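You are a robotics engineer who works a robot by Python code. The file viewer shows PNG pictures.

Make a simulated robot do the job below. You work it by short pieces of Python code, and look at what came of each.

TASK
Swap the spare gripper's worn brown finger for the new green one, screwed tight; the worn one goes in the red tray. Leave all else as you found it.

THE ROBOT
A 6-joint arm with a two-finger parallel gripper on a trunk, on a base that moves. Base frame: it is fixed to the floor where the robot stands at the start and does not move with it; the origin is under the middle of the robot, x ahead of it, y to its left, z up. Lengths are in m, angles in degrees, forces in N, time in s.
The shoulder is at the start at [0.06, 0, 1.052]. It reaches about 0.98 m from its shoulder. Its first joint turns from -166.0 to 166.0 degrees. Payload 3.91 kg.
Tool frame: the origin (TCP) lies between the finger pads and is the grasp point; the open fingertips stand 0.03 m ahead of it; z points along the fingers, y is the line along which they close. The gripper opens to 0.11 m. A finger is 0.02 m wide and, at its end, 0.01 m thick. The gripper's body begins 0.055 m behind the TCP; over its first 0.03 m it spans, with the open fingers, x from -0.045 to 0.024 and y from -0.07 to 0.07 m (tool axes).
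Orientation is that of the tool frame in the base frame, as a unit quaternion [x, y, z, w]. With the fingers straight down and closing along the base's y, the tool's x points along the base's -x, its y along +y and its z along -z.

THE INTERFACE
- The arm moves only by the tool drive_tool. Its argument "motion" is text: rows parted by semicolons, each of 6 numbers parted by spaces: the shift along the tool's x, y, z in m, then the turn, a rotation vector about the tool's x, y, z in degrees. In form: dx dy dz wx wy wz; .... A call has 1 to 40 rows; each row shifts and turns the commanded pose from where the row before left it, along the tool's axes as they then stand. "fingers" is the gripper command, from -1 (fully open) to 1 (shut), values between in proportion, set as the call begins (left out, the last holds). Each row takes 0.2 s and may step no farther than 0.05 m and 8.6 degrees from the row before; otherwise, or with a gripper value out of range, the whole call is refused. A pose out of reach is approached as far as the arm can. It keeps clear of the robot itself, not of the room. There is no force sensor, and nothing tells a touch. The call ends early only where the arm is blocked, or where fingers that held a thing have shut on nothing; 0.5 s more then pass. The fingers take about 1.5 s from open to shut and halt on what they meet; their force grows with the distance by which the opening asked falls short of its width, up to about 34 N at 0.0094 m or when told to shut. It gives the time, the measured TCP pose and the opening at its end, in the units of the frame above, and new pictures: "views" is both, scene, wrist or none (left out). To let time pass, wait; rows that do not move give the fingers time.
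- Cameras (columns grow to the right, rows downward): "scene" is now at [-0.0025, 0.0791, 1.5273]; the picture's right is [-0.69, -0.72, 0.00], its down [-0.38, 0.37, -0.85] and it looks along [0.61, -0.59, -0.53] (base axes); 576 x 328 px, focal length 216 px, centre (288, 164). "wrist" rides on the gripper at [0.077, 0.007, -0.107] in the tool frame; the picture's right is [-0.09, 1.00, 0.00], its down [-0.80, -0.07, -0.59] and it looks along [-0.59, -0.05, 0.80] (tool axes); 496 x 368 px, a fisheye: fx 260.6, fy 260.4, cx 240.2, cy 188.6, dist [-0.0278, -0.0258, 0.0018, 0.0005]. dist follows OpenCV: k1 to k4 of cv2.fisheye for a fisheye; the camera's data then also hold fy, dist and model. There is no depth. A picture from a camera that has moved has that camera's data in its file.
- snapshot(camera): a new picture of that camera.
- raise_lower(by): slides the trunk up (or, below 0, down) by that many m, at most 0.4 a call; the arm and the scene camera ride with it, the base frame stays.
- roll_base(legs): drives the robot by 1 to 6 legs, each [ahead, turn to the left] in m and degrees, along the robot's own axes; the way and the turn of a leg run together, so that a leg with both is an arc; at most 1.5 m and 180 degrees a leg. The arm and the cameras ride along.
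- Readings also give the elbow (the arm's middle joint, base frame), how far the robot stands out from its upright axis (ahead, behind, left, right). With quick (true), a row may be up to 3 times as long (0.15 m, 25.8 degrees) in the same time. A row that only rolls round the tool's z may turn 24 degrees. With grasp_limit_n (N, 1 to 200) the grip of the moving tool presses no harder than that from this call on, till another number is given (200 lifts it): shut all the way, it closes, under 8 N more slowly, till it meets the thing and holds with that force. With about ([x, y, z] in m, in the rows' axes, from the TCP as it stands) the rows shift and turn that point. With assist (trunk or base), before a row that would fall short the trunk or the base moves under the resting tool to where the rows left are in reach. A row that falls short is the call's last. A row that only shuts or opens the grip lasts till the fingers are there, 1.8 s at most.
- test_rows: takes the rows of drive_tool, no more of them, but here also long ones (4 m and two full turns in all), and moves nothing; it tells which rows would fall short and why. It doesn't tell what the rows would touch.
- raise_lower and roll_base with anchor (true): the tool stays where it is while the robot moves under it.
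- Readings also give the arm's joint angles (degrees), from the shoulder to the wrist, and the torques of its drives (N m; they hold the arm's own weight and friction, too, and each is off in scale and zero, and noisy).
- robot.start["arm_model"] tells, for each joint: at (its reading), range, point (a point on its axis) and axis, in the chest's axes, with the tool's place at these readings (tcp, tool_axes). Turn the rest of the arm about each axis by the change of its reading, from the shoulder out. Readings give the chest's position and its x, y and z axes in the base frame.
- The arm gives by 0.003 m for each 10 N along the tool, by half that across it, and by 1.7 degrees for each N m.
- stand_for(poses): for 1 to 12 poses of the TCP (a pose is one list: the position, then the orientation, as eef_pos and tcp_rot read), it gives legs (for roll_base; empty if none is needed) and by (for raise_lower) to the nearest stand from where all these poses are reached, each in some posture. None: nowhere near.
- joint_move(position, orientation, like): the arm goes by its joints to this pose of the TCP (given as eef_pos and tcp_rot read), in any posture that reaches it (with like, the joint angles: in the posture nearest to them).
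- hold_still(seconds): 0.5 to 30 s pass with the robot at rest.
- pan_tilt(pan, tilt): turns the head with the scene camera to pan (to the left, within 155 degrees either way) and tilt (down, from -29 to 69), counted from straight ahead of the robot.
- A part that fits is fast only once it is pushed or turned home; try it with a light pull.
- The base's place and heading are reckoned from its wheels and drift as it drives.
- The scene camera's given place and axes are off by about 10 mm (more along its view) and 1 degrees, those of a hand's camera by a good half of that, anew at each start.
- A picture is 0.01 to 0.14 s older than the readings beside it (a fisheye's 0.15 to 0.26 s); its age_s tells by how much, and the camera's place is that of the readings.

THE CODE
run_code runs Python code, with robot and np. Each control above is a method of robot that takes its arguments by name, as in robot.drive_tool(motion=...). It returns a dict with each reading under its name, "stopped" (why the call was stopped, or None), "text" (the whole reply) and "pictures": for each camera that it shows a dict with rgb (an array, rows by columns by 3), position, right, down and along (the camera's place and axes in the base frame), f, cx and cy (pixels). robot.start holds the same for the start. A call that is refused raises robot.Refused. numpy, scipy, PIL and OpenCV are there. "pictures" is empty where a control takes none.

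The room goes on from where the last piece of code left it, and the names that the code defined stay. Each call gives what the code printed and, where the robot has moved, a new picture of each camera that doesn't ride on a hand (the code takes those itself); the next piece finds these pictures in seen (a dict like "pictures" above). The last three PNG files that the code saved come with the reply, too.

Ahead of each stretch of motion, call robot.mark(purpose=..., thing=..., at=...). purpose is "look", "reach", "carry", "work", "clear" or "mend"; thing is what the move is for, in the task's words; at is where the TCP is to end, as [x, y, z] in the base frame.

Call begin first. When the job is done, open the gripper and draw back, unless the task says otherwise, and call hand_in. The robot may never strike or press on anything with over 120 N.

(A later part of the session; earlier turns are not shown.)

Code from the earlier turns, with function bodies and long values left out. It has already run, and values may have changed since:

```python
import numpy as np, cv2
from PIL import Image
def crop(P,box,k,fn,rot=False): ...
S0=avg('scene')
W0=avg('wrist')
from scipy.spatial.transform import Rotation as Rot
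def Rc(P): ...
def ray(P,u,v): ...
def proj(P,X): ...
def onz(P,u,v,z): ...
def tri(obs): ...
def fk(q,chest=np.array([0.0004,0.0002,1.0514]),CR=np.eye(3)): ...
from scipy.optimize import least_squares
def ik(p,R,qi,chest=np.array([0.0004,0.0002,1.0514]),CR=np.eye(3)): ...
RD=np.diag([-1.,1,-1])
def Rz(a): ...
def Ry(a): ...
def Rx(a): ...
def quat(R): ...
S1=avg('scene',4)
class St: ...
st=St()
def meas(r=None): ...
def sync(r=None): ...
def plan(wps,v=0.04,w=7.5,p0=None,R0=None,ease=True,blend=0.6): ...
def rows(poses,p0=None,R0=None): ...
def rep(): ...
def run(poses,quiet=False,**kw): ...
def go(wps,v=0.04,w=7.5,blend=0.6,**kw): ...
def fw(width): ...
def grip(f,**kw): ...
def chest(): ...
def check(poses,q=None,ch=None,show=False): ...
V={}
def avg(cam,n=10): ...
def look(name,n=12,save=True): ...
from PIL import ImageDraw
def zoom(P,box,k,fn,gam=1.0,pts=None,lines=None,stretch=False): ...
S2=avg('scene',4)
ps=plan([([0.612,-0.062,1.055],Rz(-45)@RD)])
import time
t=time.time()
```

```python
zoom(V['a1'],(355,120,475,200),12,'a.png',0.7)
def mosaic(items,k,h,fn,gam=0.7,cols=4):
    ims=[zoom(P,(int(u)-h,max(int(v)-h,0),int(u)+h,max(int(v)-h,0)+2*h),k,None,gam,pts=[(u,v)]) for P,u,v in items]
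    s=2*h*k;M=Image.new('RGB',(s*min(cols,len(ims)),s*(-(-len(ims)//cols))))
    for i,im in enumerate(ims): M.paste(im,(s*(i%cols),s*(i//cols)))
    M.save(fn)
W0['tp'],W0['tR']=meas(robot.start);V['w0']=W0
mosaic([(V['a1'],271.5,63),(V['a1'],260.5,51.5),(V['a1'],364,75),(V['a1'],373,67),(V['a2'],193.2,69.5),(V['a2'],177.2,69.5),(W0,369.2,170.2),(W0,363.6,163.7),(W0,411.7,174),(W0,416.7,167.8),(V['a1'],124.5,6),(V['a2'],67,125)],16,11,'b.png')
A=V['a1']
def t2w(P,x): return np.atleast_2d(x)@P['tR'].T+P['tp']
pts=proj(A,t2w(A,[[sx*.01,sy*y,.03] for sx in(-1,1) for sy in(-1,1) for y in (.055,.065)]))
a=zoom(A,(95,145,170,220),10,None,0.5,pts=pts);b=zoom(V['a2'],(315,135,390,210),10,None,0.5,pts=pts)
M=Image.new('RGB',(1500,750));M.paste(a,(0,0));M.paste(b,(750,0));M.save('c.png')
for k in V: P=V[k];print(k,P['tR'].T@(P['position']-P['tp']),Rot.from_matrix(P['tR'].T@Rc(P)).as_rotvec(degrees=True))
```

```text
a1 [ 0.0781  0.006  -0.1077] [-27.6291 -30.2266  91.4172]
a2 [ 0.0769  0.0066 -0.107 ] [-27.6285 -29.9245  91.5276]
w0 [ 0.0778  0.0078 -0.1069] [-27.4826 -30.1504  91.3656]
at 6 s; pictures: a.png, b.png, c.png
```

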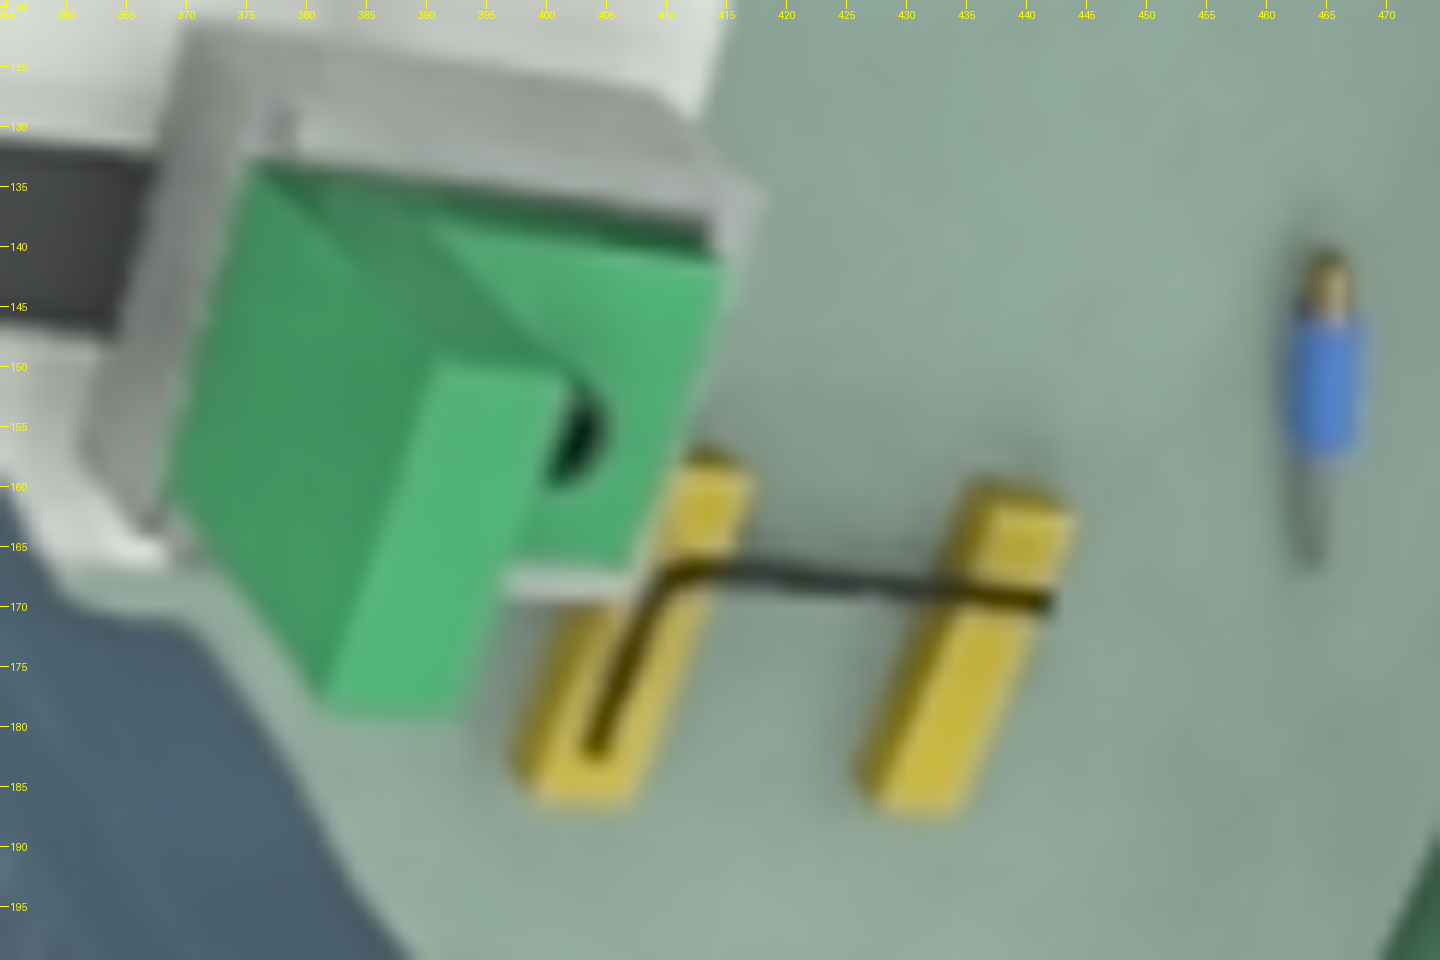

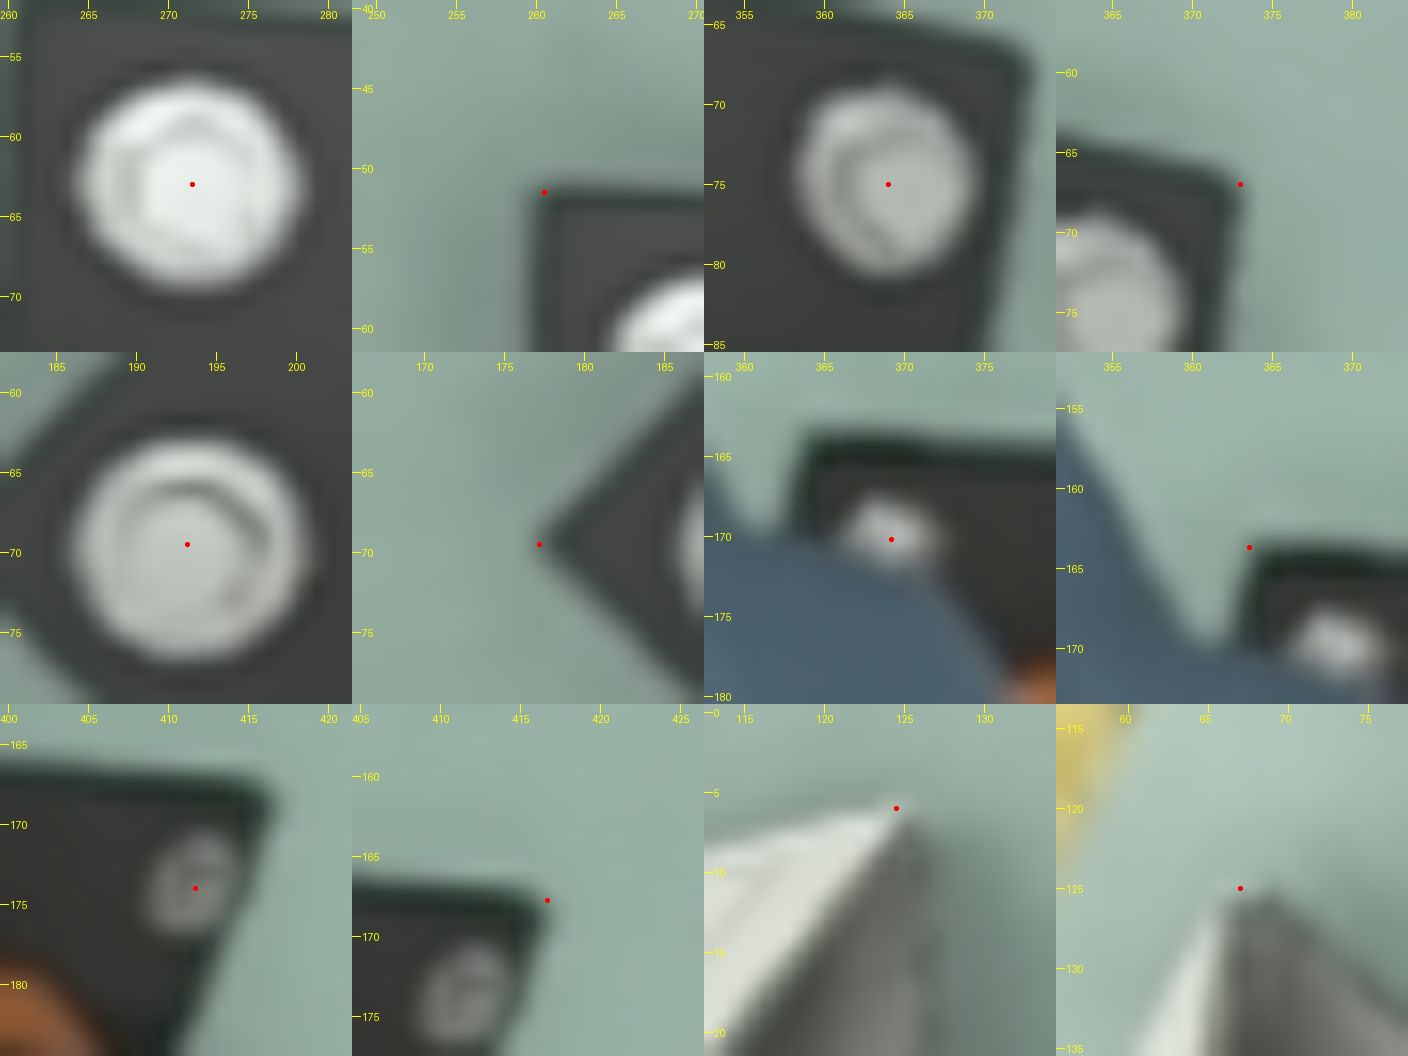

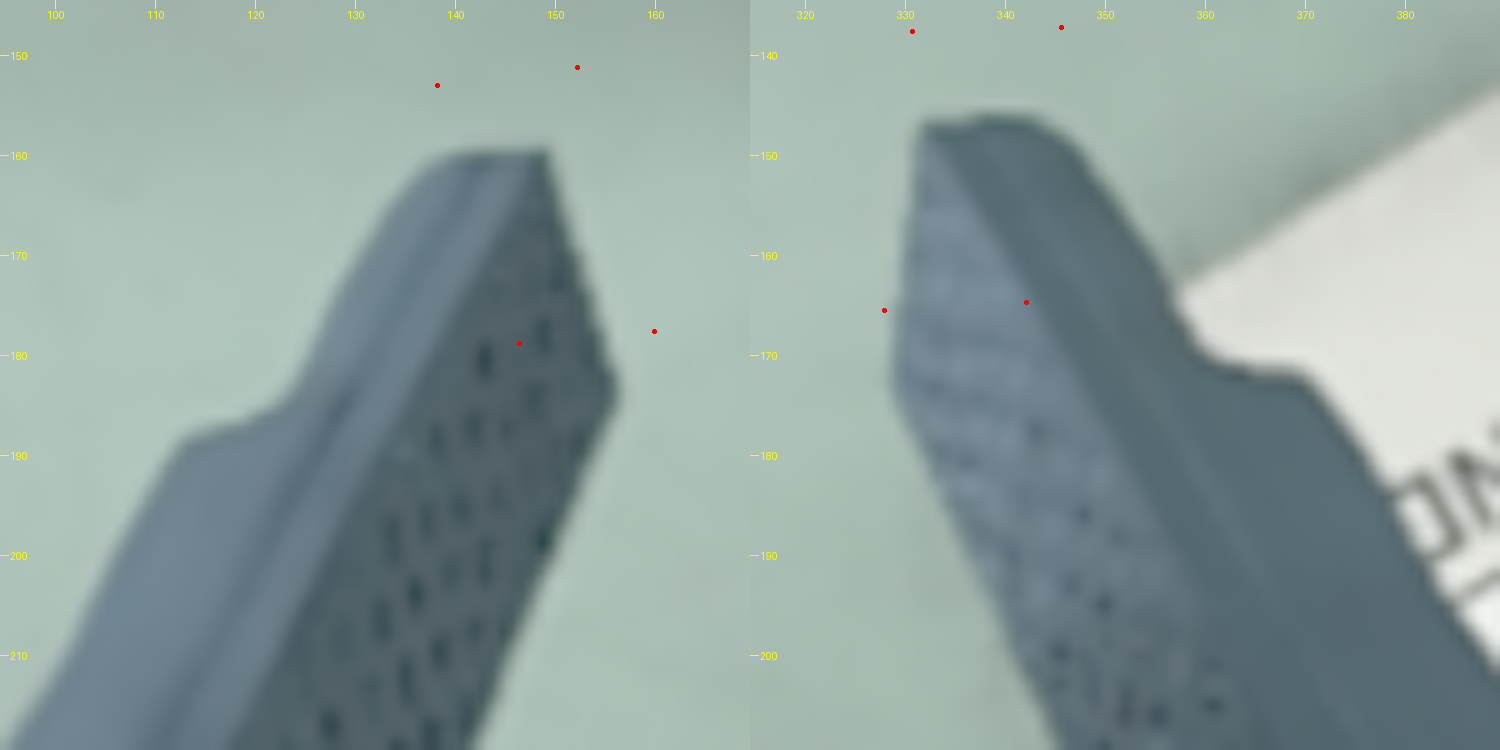

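```python
OB={
'bscrew':{'a1':(286.2,147.6),'a2':(218.9,153.3)},
'b_no':{'a1':(266.3,127.7),'a2':(189.0,148.8)},
'b_fo':{'a1':(264.3,158.7),'a2':(217.0,175.7)},
'gt_ni':{'a1':(390.9,149.2),'a2':(317.25,61.2)},
'gt_no':{'a1':(402.4,150.3),'a2':(334.5,48.8)},
'gt_fo':{'a1':(392.7,179.3),'a2':(361.8,90.5)},
'gt_fi':{'a1':(381.2,179.1),'a2':(345.2,102.6)},
'g_no':{'a1':(415.1,141.2),'a2':(359.7,19.3)},
'g_fo':{'a1':(406.75,167.2),'a2':(382.7,56.3)},
'klong':{'a1':(442.4,169.7),'a2':(453.1,23.6),'w0':(444.6,215.7)},
'kshort':{'a1':(404,182.8),'a2':(429.3,65.9)},
'R_nl':{'a1':(417.8,158.8),'a2':(420.7,31.1)},'R_fl':{'a1':(407.2,186.8),'a2':(436.8,67.4)},'R_fr':{'a1':(398.7,186.3),'a2':(428.4,73.6)},
'L_nr':{'a1':(437.2,161.6),'a2':(441.6,18.1)},'L_nl':{'a1':(444.5,162.4),'a2':(448.6,13.8)},'L_fl':{'a1':(434.3,187.7),'a2':(463.1,47.7)},'L_fr':{'a1':(427.7,187.2),'a2':(456.8,52.9)},
'boltR':{'a1':(271.3,63.0),'a2':(193.3,69.9)},
'boltL':{'a1':(363.8,74.6),'w0':(411.5,173.7)},
'plR':{'a1':(259.6,51.1),'a2':(176.9,69.3),'w0':(363.4,163.2)},
'plL':{'a1':(373.3,66.4),'w0':(417,167.6)},
'post':{'a1':(125,5.7),'a2':(67.5,124.6),'w0':(291.2,124.3)},
'postB':{'a1':(136.7,131),'a2':(157,201.5)},
}
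FT=[([.01,-.055,.03],(149.4,159.2)),([-.01,-.055,.03],(156.7,184.4)),([.01,.055,.03],(331.3,146.3)),([-.01,.055,.03],(328.3,173.3))]
def ortho(M): u,s,vt=np.linalg.svd(M);return u@vt
def nominal():
    global cN,RN
    cN=np.mean([P['tR'].T@(P['position']-P['tp']) for P in V.values()],0)
    RN=ortho(np.mean([P['tR'].T@Rc(P) for P in V.values()],0))
nominal()
def hand(P,src='cam'):
    if src=='eef': return P['tp'],P['tR']
    R=ortho(Rc(P))@RN.T;return P['position']-R@cN,R
def mkcam(P,p,R):
    Q=dict(P);Q['position']=p;Q['right'],Q['down'],Q['along']=R.T;return Q
def cam(P,x=None,src='cam',d=None):
    if isinstance(P,str): P=V[P]
    x=HE if x is None else x
    p,R=hand(P,src)
    if d is not None: p=p+d[:3];R=Rot.from_rotvec(d[3:]).as_matrix()@R
    return mkcam(P,p+R@(cN+x[:3]),R@Rot.from_rotvec(x[3:6]).as_matrix()@RN)
def tcam(P=None,x=None):
    x=HE if x is None else x
    return mkcam(P or V['a1'],cN+x[:3],Rot.from_rotvec(x[3:6]).as_matrix()@RN)
HE=np.zeros(6)
def BA(src='cam',sp=1e-5,sr=1e-3,wf=1.0,verbose=True):
    names=[n for n in OB if len(OB[n])>1];vs=sorted({v for n in names for v in OB[n]})
    X0=[tri([(cam(v),*uv) for v,uv in OB[n].items()])[0] for n in names];nv=len(vs)
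    def f(x,show=False):
        D=x[6:6+6*nv].reshape(-1,6);X=x[6+6*nv:].reshape(-1,3);C={v:cam(v,x,src,D[i]) for i,v in enumerate(vs)};o=[]
        for n,Xi in zip(names,X):
            e=[proj(C[v],Xi)-uv for v,uv in OB[n].items()];o+=[a/0.35 for a in e]
            if show: print(n,Xi,np.round(np.ravel(e),1))
        T=tcam(None,x);e=[proj(T,np.array(a))-uv for a,uv in FT];o+=[a*wf for a in e]
        if show: print('ft',np.round(np.ravel(e),1));print({v:np.round(np.r_[D[i,:3]*1e3,np.degrees(D[i,3:])],2) for i,v in enumerate(vs)})
        return np.r_[np.ravel(o),x[:3]/.006,x[3:6]/np.radians(.7),(D[:,:3]/sp).ravel(),(D[:,3:]/np.radians(sr)).ravel()]
    r=least_squares(f,np.r_[HE,np.zeros(6*nv),np.ravel(X0)],x_scale=1e-3,loss='soft_l1',f_scale=2)
    if verbose: f(r.x,True)
    sd=np.sqrt(np.diag(np.linalg.inv(r.jac.T@r.jac)))[:6]
    print(src,'cost',r.cost,'HE',r.x[:3]*1e3,np.degrees(r.x[3:6]),'sd',sd[:3]*1e3,np.degrees(sd[3:]))
    return r.x[:6],dict(zip(names,r.x[6+6*nv:].reshape(-1,3))),dict(zip(vs,r.x[6:6+6*nv].reshape(-1,6)))
BA('eef',verbose=False);BA('cam',wf=0,verbose=False);BA('cam',sp=5e-4,sr=.1,verbose=False)
HE,X,DD=BA('cam')
```

```text
eef cost 279.8762103230034 HE [13.089  -1.0505 10.2214] [-0.0913 -4.2668 -1.1398] sd [0.9147 0.6359 0.9566] [0.2022 0.2129 0.1779]
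cam cost 281.0446192630632 HE [19.6686  3.0836  0.112 ] [ 0.1865 -5.272  -0.7537] sd [2.6029 0.9123 6.0004] [0.2554 0.312  0.2014]
cam cost 56.653608727104015 HE [ 3.9045 -0.4313  5.3966] [ 0.0013 -0.5183 -0.4208] sd [0.8594 0.6382 0.8989] [0.1924 0.281  0.1784]
bscrew [ 0.6079 -0.0811  0.9934] [ 0.2 -2.5  0.3  0.8]
b_no [ 0.5911 -0.0975  0.9844] [ 0.2 -3.4  0.3  0.9]
b_fo [ 0.621  -0.1004  0.9899] [ 0.2 -2.3  0.3  0.8]
gt_ni [0.6015 0.0122 1.0143] [-0.1  0.1 -0.  -0.1]
gt_no [0.602  0.0244 1.0161] [-0.3  0.6 -0.1 -0.3]
gt_fo [0.6301 0.0202 1.0205] [ 0.2 -0.8  0.1  0.3]
gt_fi [0.6301 0.0077 1.0185] [ 0.2 -1.3  0.2  0.4]
g_no [0.6058 0.0554 0.9951] [-0.6  1.6 -0.1 -0.6]
g_fo [0.6329 0.0501 1.0007] [-0.1  0.3 -0.1 -0.2]
klong [0.6883 0.1865 0.9369] [-0.6  0.1  0.4 -5.1 -2.8  0.9]
kshort [0.7126 0.1144 0.9338] [-0.  0. -0. -0.]
R_nl [0.6783 0.1321 0.9275] [-0.5  2.6 -0.1 -0.8]
R_fl [0.7192 0.1224 0.9358] [ 0. -0.  0.  0.]
R_fr [0.7229 0.1105 0.9289] [ 0.  -0.2  0.   0.1]
L_nr [0.676  0.1653 0.9394] [-0.7  3.  -0.  -1.1]
L_nl [0.673  0.175  0.9472] [-0.8  3.6  0.  -1.3]
L_fl [0.7078 0.1625 0.957 ] [-0.3  1.  -0.1 -0.5]
L_fr [0.7102 0.1515 0.9526] [-0.3  1.1 -0.1 -0.5]
boltR [ 0.5607 -0.0798  0.8711] [ 0.3 -1.2  0.3  0.8]
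boltL [0.5677 0.0339 0.8935] [ 0.3 -0.2 -1.   0.2]
plR [ 0.5464 -0.0928  0.8689] [ 0.5 -0.2  0.   2.6  0.2 -1.9]
plL [0.5573 0.0517 0.8844] [ 0.4 -0.2 -1.6  0.2]
post [ 0.456  -0.2547  0.8614] [-0.3 -0.4  3.3  4.7  1.8 -1.8]
postB [ 0.6276 -0.2626  0.8879] [ 0.1 -2.5  0.4  1.7]
ft [-1.1 -0.5 -0.2 -0.6 -1.2  1.1 -2.2  0.7]
{'a1': array([-0.,  0., -0.,  0.,  0., -0.]), 'a2': array([ 0., -0.,  0., -0., -0.,  0.]), 'w0': array([-0., -0., -0., -0.,  0., -0.])}
cam cost 295.7839839017515 HE [12.6357 -0.2225  9.9739] [ 0.0912 -4.0827 -0.9169] sd [0.9215 0.6365 0.9581] [0.2111 0.22   0.1712]
at 6 s; pictures: none, as the robot has not moved
```

```python
HE=np.zeros(6)
HE,X,DD=BA('cam',sp=7e-4,sr=.2)
for k,P in V.items(): print(k,P['tp'],P.get('cp'),hand(P)[0],fk(P['r']['joint angles'])[0] if 'r' in P else None)
```

```text
bscrew [ 0.6072 -0.0821  0.9901] [-0.  0. -0. -0.]
b_no [ 0.5901 -0.0984  0.9823] [ 0.1 -0.4  0.1  0.3]
b_fo [ 0.6209 -0.1016  0.9843] [-0.1  0.3 -0.1 -0.3]
gt_ni [0.6012 0.0119 1.0106] [-0.1  0.1 -0.  -0.1]
gt_no [0.6021 0.025  1.0115] [-0.1  0.2 -0.  -0.1]
gt_fo [0.6333 0.0217 1.0123] [-0.  0. -0. -0.]
gt_fi [0.6324 0.0081 1.0117] [ 0.  -0.1  0.   0.1]
g_no [0.6061 0.0607 0.9852] [ 0. -0.  0.  0.]
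g_fo [0.6375 0.0569 0.9866] [ 0. -0.  0.  0.]
klong [0.7223 0.247  0.8755] [-0.2  0.1  0.1 -0.3 -0.2  0.1]
kshort [0.7461 0.1548 0.8745] [ 0.1 -0.2  0.   0.2]
R_nl [0.7022 0.1769 0.868 ] [-0.2  0.3 -0.  -0.2]
R_fl [0.7586 0.1688 0.871 ] [ 0.1 -0.2  0.   0.1]
R_fr [0.759  0.1505 0.8672] [ 0.  -0.1  0.   0.1]
L_nr [0.7086 0.2326 0.8677] [ 0.1 -0.1 -0.   0.1]
L_nl [0.7094 0.2529 0.8701] [-0.  0.  0. -0.]
L_fl [0.7651 0.2443 0.8734] [ 0.1 -0.2  0.   0.1]
L_fr [0.7624 0.2224 0.8743] [-0.1  0.2 -0.  -0.1]
boltR [ 0.5532 -0.0789  0.86  ] [ 0. -0.  0.  0.]
boltL [0.5661 0.0487 0.8621] [-0.  0.  0. -0.]
plR [ 0.5373 -0.0925  0.8522] [-0.3 -0.2  0.2  0.   0.3  0.1]
plL [0.5538 0.0671 0.8554] [ 0.1 -0.  -0.1  0. ]
post [ 0.4414 -0.2593  0.851 ] [ 0.6  0.2 -0.4  0.4 -0.1 -0.3]
postB [ 0.6312 -0.2793  0.8526] [ 0. -0.  0.  0.]
ft [-0.2 -0.7  0.5  0.5  0.1 -0.4 -0.2  0.5]
{'a1': array([ 0.29,  0.05, -1.13,  0.06,  0.05, -0.15]), 'a2': array([-0.12, -0.03,  1.19, -0.21, -0.03,  2.06]), 'w0': array([-0.17, -0.01, -0.03,  0.04,  0.06, -0.24])}
cam cost 32.03164512179897 HE [ 3.7827 -0.4927  5.2625] [-0.0048 -0.4502 -0.4438] sd [0.9689 0.8983 0.9563] [0.2744 0.3449 0.2408]
a1 [ 0.58   -0.1195  1.0894] [ 0.58 -0.12  1.09] [ 0.5797 -0.1204  1.0901] [ 0.5802 -0.1201  1.0895]
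a2 [ 0.6107 -0.0628  1.0544] [ 0.612 -0.062  1.055] [ 0.6111 -0.0632  1.0541] [ 0.6105 -0.0618  1.0535]
w0 [ 0.3302 -0.3464  1.1999] None [ 0.33   -0.3455  1.1996] None
at 6 s; pictures: none, as the robot has not moved
```

```python
s=robot.snapshot(camera='wrist');print({k:v for k,v in s.items() if k!='pictures'},s['pictures']['wrist']['age_s'])
st.r=robot.hold_still(seconds=0.5);rep()
B=look('a2b',16,False)
print(B['position'],V['a2']['position'])
d=(B['f32']-V['a2']['f32'])*2+128
Image.fromarray(d.clip(0,255).astype(np.uint8)).resize((992,736)).save('a.png')
```

```text
{'stopped': None, 'text': 'taken', 'taken': ''} 0.211
t 6.4 p [ 0.6108 -0.0631  1.0544] err mm [-1.2 -1.1 -0.6] rot [ 0.21 -0.09  0.33] w 0.11 stop None
   q [6.5, 25.7, 0.0, 91.6, 0.2, 62.6, 38.1] tq [0.13, -18.9, 0.42, -7.83, 0.04, -0.05, -0.02] chest [0.0006, 0.0002, 1.0513]
[ 0.5595 -0.002   1.1593] [ 0.5609 -0.0038  1.1614]
at 6 s; pictures: scene, a.png
```

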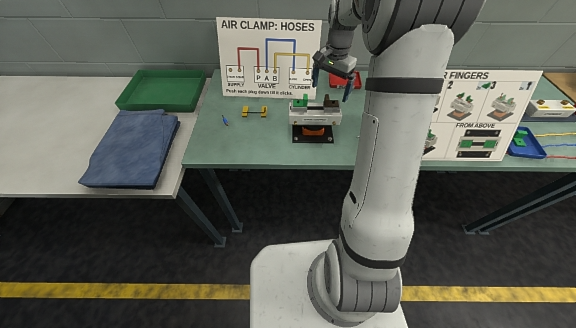

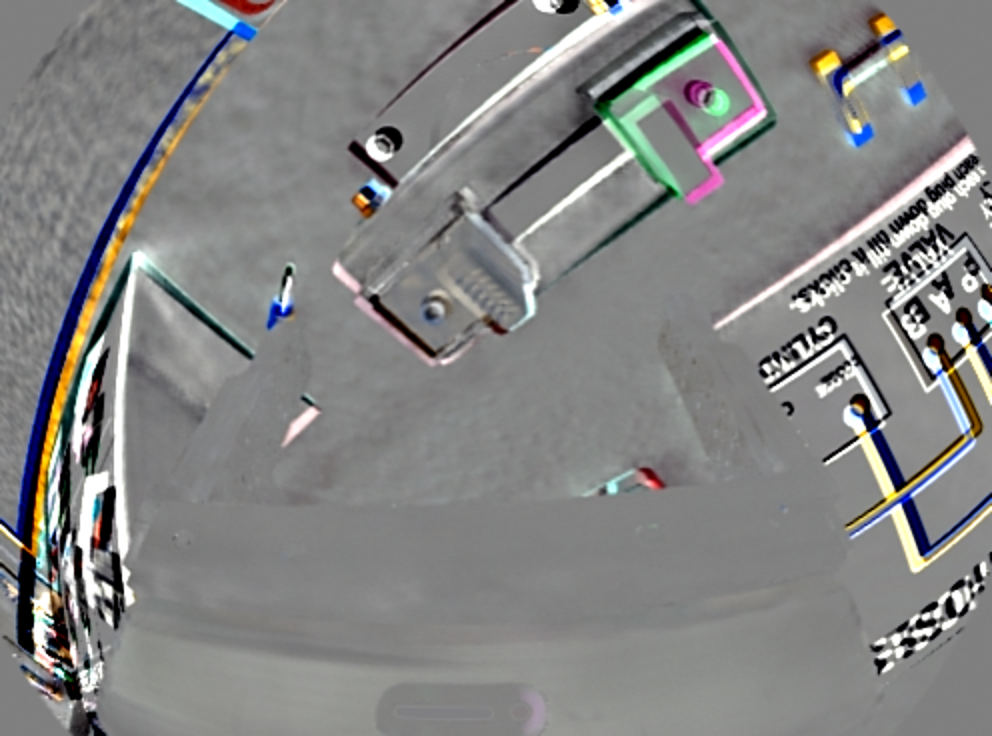

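```python
def gray(P): return cv2.cvtColor(P.get('f32',P['rgb']).astype(np.float32),cv2.COLOR_RGB2GRAY)
ga=gray(V['a2']);gb=gray(V['a2b']);gb=gb*ga.mean()/gb.mean()
for n in OB:
    if 'a2' in OB[n]:
        p,s_,e=cv2.calcOpticalFlowPyrLK(ga.clip(0,255).astype(np.uint8),gb.clip(0,255).astype(np.uint8),np.float32([[OB[n]['a2']]]),None,winSize=(15,15),maxLevel=2)
        if n not in('klong','L_nl','L_nr'): OB[n]['a2b']=tuple(p.ravel().astype(float))
nominal()
def hand(P,src='mix'):
    R=ortho(Rc(P))@RN.T
    Rs=[P['tR'],R];wr=[1,1]
    if 'r' in P:
        r=P['r'];pf,Rf,_=fk(r['joint angles'],np.array(r['chest position']),ortho(np.array(r['chest axes']).T));Rs.append(Rf);wr.append(1)
    Rm=ortho(np.average(Rs,0,wr))
    ps=[P['tp'],P['position']-Rm@cN];wp=[1,.3]
    return np.average(ps,0,wp),Rm
LOOSE={'a1','a2'}
def BA(sp=5e-4,sr=.12,wf=1.5,verbose=True):
    names=[n for n in OB if len(OB[n])>1];vs=sorted({v for n in names for v in OB[n]})
    X0=[tri([(cam(v),*uv) for v,uv in OB[n].items()])[0] for n in names];nv=len(vs)
    lo=np.array([20. if v in LOOSE else 1 for v in vs])[:,None]
    I={v:[i for i,n in enumerate(names) if v in OB[n]] for v in vs};U={v:np.array([OB[names[i]][v] for i in I[v]]) for v in vs}
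    H={v:hand(V[v]) for v in vs}
    def f(x,show=False):
        D=x[6:6+6*nv].reshape(-1,6);X=x[6+6*nv:].reshape(-1,3);o=[];E={n:[] for n in names}
        Rh=Rot.from_rotvec(x[3:6]).as_matrix()@RN
        for i,v in enumerate(vs):
            p,R=H[v];p=p+D[i,:3];R=Rot.from_rotvec(D[i,3:]).as_matrix()@R
            e=proj(mkcam(V[v],p+R@(cN+x[:3]),R@Rh),X[I[v]])-U[v];o.append(e.ravel()/.35)
            if show:
                for j,a in zip(I[v],e): E[names[j]].append('%s %.1f'%(v,np.hypot(*a)))
        T=tcam(None,x);e=proj(T,np.array([a for a,_ in FT]))-[b for _,b in FT];o.append(e.ravel()*wf)
        if show:
            for n,Xi in zip(names,X):
                if not n.startswith('_'): print(n,Xi,E[n])
            print('ft',np.round(np.ravel(e),1))
            for i,v in enumerate(vs): print(v,np.round(np.r_[D[i,:3]*1e3,np.degrees(D[i,3:])],2))
        return np.r_[np.concatenate(o),x[:3]/.005,x[3:6]/np.radians(.6),(D[:,:3]/sp/lo).ravel(),(D[:,3:]/np.radians(sr)/lo).ravel()]
    r=least_squares(f,np.r_[HE,np.zeros(6*nv),np.ravel(X0)],x_scale=1e-3,loss='soft_l1',f_scale=2)
    if verbose: f(r.x,True)
    sd=np.sqrt(np.diag(np.linalg.inv(r.jac.T@r.jac)))[:6]
    print('cost',r.cost,'HE',r.x[:3]*1e3,np.degrees(r.x[3:6]),'sd',sd[:3]*1e3,np.degrees(sd[3:]))
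    return r.x[:6],dict(zip(names,r.x[6+6*nv:].reshape(-1,3))),dict(zip(vs,r.x[6:6+6*nv].reshape(-1,6)))
HE,X,DD=BA()
```

```text
bscrew [ 0.6057 -0.0844  0.989 ] ['a1 0.2', 'a2 0.1', 'a2b 0.2']
b_no [ 0.5884 -0.1005  0.9812] ['a1 0.4', 'a2 0.3', 'a2b 0.2']
b_fo [ 0.6192 -0.1037  0.9835] ['a1 0.7', 'a2 0.4', 'a2b 0.2']
gt_ni [0.5999 0.0103 1.0083] ['a1 0.2', 'a2 0.2', 'a2b 0.3']
gt_no [0.6009 0.0235 1.0092] ['a1 0.1', 'a2 0.0', 'a2b 0.1']
gt_fo [0.6325 0.0202 1.0099] ['a1 0.1', 'a2 0.2', 'a2b 0.3']
gt_fi [0.6318 0.0067 1.0089] ['a1 0.1', 'a2 0.2', 'a2b 0.2']
g_no [0.6043 0.0595 0.9832] ['a1 0.3', 'a2 0.0', 'a2b 0.2']
g_fo [0.6364 0.056  0.9839] ['a1 0.1', 'a2 0.1', 'a2b 0.1']
klong [0.7162 0.2418 0.8786] ['a1 0.3', 'a2 0.3', 'w0 0.1']
kshort [0.7424 0.1536 0.8735] ['a1 0.2', 'a2 0.1', 'a2b 0.1']
R_nl [0.6986 0.1756 0.8673] ['a1 0.4', 'a2 0.3', 'a2b 0.2']
R_fl [0.7544 0.167  0.8708] ['a1 0.1', 'a2 0.1', 'a2b 0.0']
R_fr [0.7549 0.1491 0.8666] ['a1 0.1', 'a2 0.1', 'a2b 0.2']
L_nr [0.7035 0.2292 0.8693] ['a1 0.1', 'a2 0.1']
L_nl [0.704  0.2488 0.8723] ['a1 0.1', 'a2 0.0']
L_fl [0.7529 0.2317 0.883 ] ['a1 0.1', 'a2 0.8', 'a2b 0.7']
L_fr [0.7571 0.2195 0.8752] ['a1 0.2', 'a2 0.2', 'a2b 0.0']
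boltR [ 0.5507 -0.0807  0.861 ] ['a1 0.1', 'a2 0.2', 'a2b 0.3']
boltL [0.5626 0.0454 0.8651] ['a1 0.0', 'w0 0.0']
plR [ 0.5347 -0.094   0.854 ] ['a1 0.2', 'a2 0.3', 'a2b 0.1', 'w0 0.3']
plL [0.5503 0.0637 0.8584] ['a1 0.1', 'w0 0.2']
post [ 0.4404 -0.2601  0.8528] ['a1 0.3', 'a2 0.4', 'a2b 0.6', 'w0 0.1']
postB [ 0.6262 -0.276   0.8576] ['a1 0.2', 'a2 0.9', 'a2b 1.7']
ft [-0.2 -0.6  0.5  0.6  0.  -0.5 -0.2  0.4]
a1 [-0.4  -3.55 -3.    0.48  0.15  0.13]
a2 [-1.26 -2.    0.46 -0.26  0.13  2.31]
a2b [ 0.01  0.    0.   -0.01  0.    0.04]
w0 [-0.01  0.01  0.    0.01 -0.   -0.04]
cost 30.469411177223606 HE [ 2.7358 -0.4184  4.2874] [ 0.0137 -0.1885 -0.366 ] sd [0.806  0.7391 0.7152] [0.2588 0.3046 0.166 ]
at 6 s; pictures: none, as the robot has not moved
```

```python
zb=0.848
C=cam('w0')
for n,(u,v),z in [('green hole',(59.2,165.6),zb+.013),('green top',(56,180),zb+.04),('poster BL',(291,125),zb),('poster BR',(86,129),zb),('edge',(240,109),zb),('edge',(400,124),zb),('edge',(60,123.5),zb)]:
    print(n,onz(C,u,v,z))
C=cam('a1',d=DD['a1'])
print('red front',onz(C,165,237,zb),onz(C,236,242,zb),'card',onz(C,282,209,zb),onz(C,447,214,zb))
print('poster top',tri([(C,20,238),(S1,404.3,68.5)]))
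Y=-6
scr=np.array([0.607,-0.084,0.989])
def Apose(yaw,beta=60,L=.03,g=.024,h=.028):
    R=Rz(yaw)@Ry(-beta)@Rz(-90)@RD
    return scr+[0,0,h]-L*R[:,0]-g*R[:,2],R
Rk=Rz(Y)@Ry(-30)@Rz(90)@RD
T={'key':(np.array([0.715,0.19,0.868])-.024*Rk[:,2],Rk),'A0':Apose(0),'A-30':Apose(-30),'A-60':Apose(-60),'A30':Apose(30),'V':Apose(0,0),'red':(np.array([0.91,-0.21,0.90]),RD),'green':(np.array([0.5,-0.8,0.9]),RD),'greenup':(np.array([0.42,-0.8,1.1]),RD)}
for bx,by,h in [(0.12,-0.16,-10),(0.13,-0.22,-10),(0.08,-0.2,-10)]:
    print(bx,by,h)
    for n,(p,R) in T.items():
        q,e=ik(p,R,[0,20,0,95,0,60,0],np.array([bx,by,1.0514]),Rz(h));print('  ',n,np.round(q),round(e,3))
```

```text
green hole [ 0.4714 -0.7983  0.861 ]
green top [ 0.4947 -0.8038  0.888 ]
poster BL [ 0.4439 -0.2595  0.848 ]
poster BR [ 0.4003 -0.6842  0.848 ]
edge [ 0.4058 -0.3533  0.848 ]
edge [ 0.4418 -0.0126  0.848 ]
edge [ 0.3718 -0.7554  0.848 ]
red front [ 0.856  -0.2929  0.848 ] [ 0.8783 -0.1537  0.848 ] card [ 0.8004 -0.0658  0.848 ] [0.8705 0.3659 0.848 ]
poster top (array([ 0.5765, -0.2556,  1.1216]), [array([-0.9,  2.9]), array([-0.3,  0.7])])
0.12 -0.16 -10
   key [ -51.   42.    0.   98.  129.  -28. -180.] 0.0
   A0 [-24.   1.   0. 154.  21. -36.  80.] 0.0
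   A-30 [-44.   7.   0. 146.  81. -52.  59.] 0.0
   A-60 [-49.  17.   0. 130. 114. -70.  55.] 0.0
   A30 [ -2.   5.   0. 148. 126.  41. -65.] 0.0
   V [-18.  11.   0. 116.  -0.  53.  98.] 0.0
   red [-7. 63.  0. 48. -0. 69. -3.] 0.0
   green [ 53.  58.   0.  59.  -0.  64. -63.] 0.0
   greenup [ 59.  43.   0.  54.  -0.  82. -69.] 0.0
0.13 -0.22 -10
   key [-56.  46.   0.  90. -46.  34.  -1.] 0.0
   A0 [-38.   3.   0. 152.  40. -39.  71.] 0.0
   A-30 [-54.  10.   0. 141.  92. -56.  56.] 0.0
   A-60 [-56.  21.   0. 124. 120. -74.  55.] 0.0
   A30 [-15.   4.   0. 150. 143.  38. -72.] 0.0
   V [-26.  11.   0. 116.  -0.  53. 106.] 0.0
   red [-12.  60.   0.  53.  -0.  67.   2.] 0.0
   green [ 51.  49.   0.  77.  -0.  55. -61.] 0.0
   greenup [ 58.  33.   0.  73.  -0.  74. -68.] 0.0
0.08 -0.2 -10
   key [-52.  48.   0.  85. -42.  33.  -9.] 0.0
   A0 [-30.   7.   0. 146.  30. -35.  75.] 0.0
   A-30 [-45.  13.   0. 137.  86. -52.  55.] 0.0
   A-60 [-50.  23.   0. 120. 116. -72.  51.] 0.0
   A30 [-10.   9.   0. 142. 135.  37. -67.] 0.0
   V [-22.  17.   0. 108.  -0.  56. 102.] 0.0
   red [-10.  78.   0.  17.  -0.  85.   0.] 0.0
   green [ 49.  55.   0.  64.  -0.  61. -59.] 0.0
   greenup [ 55.  39.   0.  62.  -0.  79. -65.] 0.0
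at 6 s; pictures: none, as the robot has not moved
```

```python
def look(name,n=12,save=True,wait=True):
    if wait: st.r=robot.hold_still(seconds=0.5)
    V[name]=P=avg('wrist',n)
    if save: Image.fromarray(P['rgb']).resize((1488,1104),Image.BICUBIC).save('w.png')
    return P
pk=np.array([0.716,0.195,0.868])
p1=pk-0.12*Rk[:,2]
robot.mark(purpose='reach',thing='hex key',at=list(p1))
ps=plan([([0.63,0.08,1.085],Rz(15)@Ry(-10)@RD),([0.645,0.195,1.06],Rz(-6)@Ry(-22)@Rz(75)@RD),(p1,Rk)],w=8.3);check(ps)
print(robot.test_rows(motion=rows(ps))['text'])
run(ps,fingers=fw(0.03));look('k1');rep()
```

```text
ik err 0.0000 margin [141.  87.  99.  46. 128.  53. 135.] last [-23.  31.   0. 101. -36.  25. -31.] maxstep 9.0
every row is in reach
t 10.5 p [0.6527 0.2008 0.9708] err mm [-3.6 -0.5 -1.1] rot [ 0.14 -0.05 -0.17] w 0.0302 stop None
   q [-23.3, 31.1, 0.0, 102.0, -36.2, 24.3, -30.3] tq [0.21, -20.05, 0.46, -7.13, -0.08, -0.43, 0.0] chest [0.0005, 0.0002, 1.0514]
t 11.0 p [0.6528 0.2008 0.971 ] err mm [-3.5 -0.5 -0.9] rot [ 0.14 -0.05 -0.17] w 0.0302 stop None
   q [-23.3, 31.1, 0.0, 102.0, -36.1, 24.3, -30.3] tq [0.24, -19.84, 0.72, -7.52, -0.1, -0.33, 0.01] chest [0.0006, 0.0003, 1.0513]
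at 11 s; pictures: scene, w.png
```

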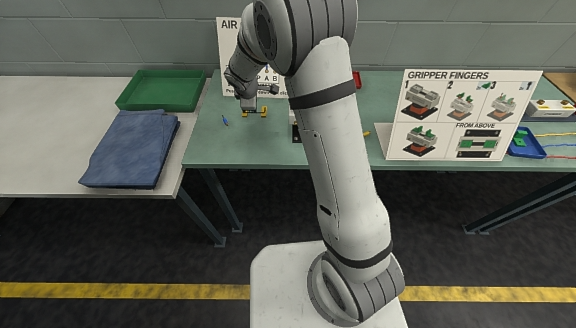

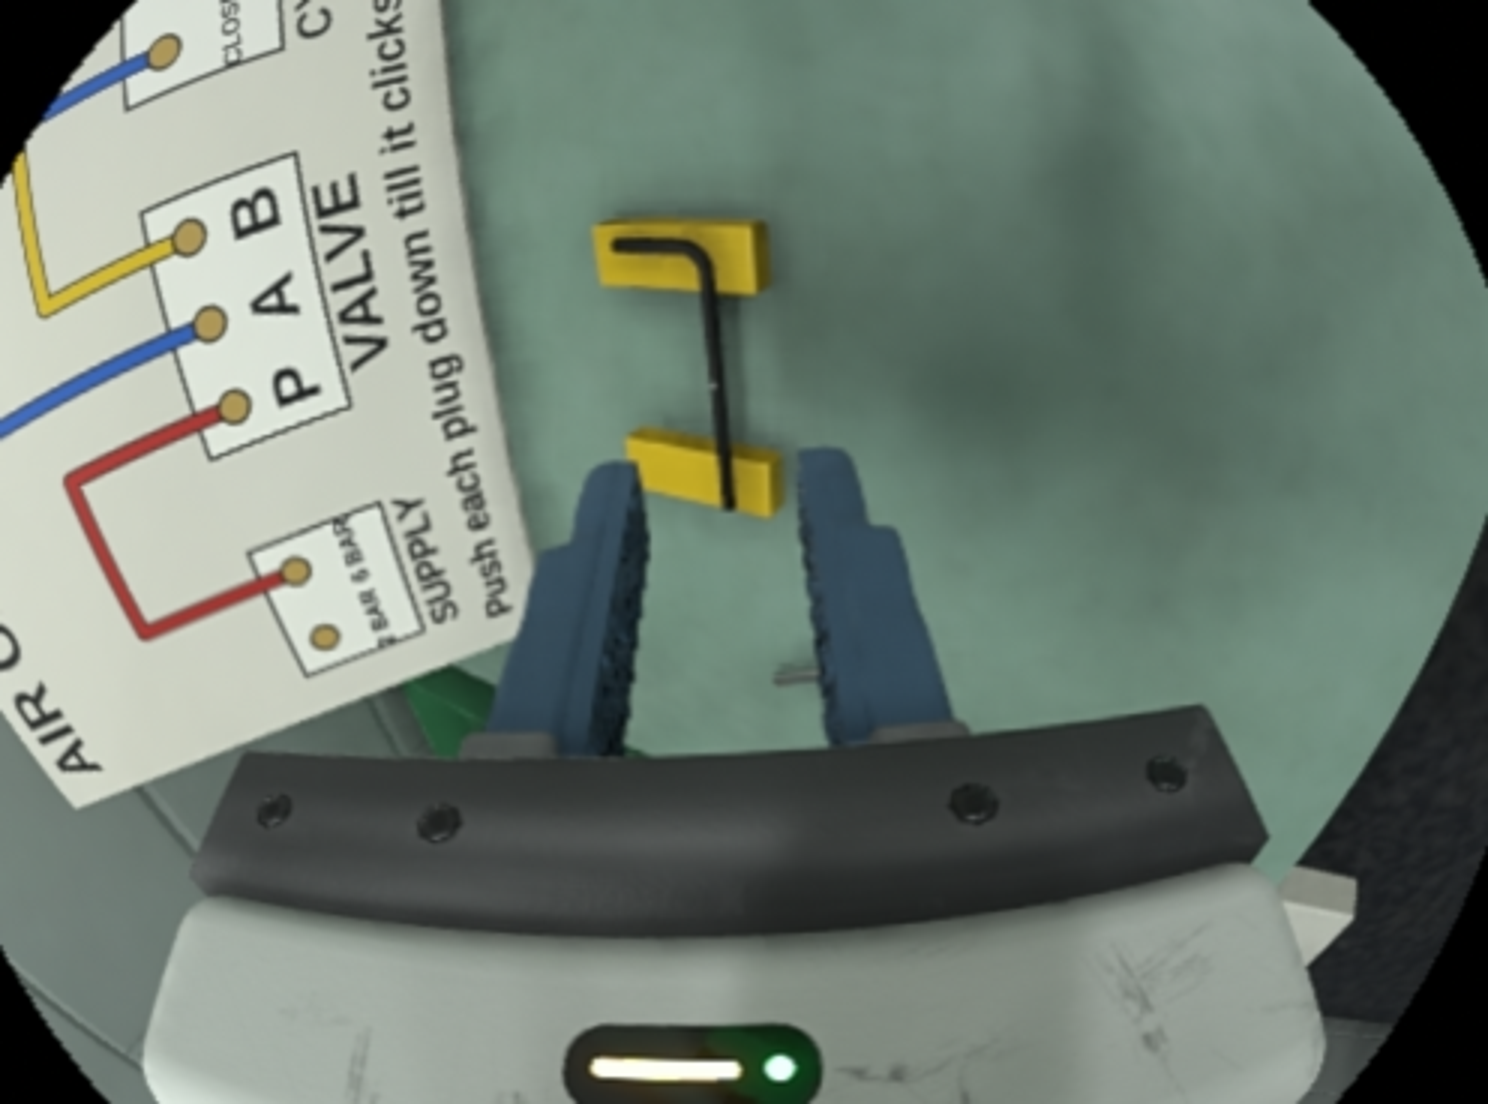

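```python
zoom(V['k1'],(185,60,295,190),10,'a.png',0.6)
zoom(V['a2b'],(400,5,475,85),14,'b.png',0.7)
def blob(P,u,v,h=9):
    a=P['f32'][int(v)-h:int(v)+h+1,int(u)-h:int(u)+h+1];return a
Image.fromarray(V['a2b']['rgb']).resize((1488,1104),Image.BICUBIC).save('w.png')
```

```text
at 11 s; pictures: a.png, b.png, w.png
```

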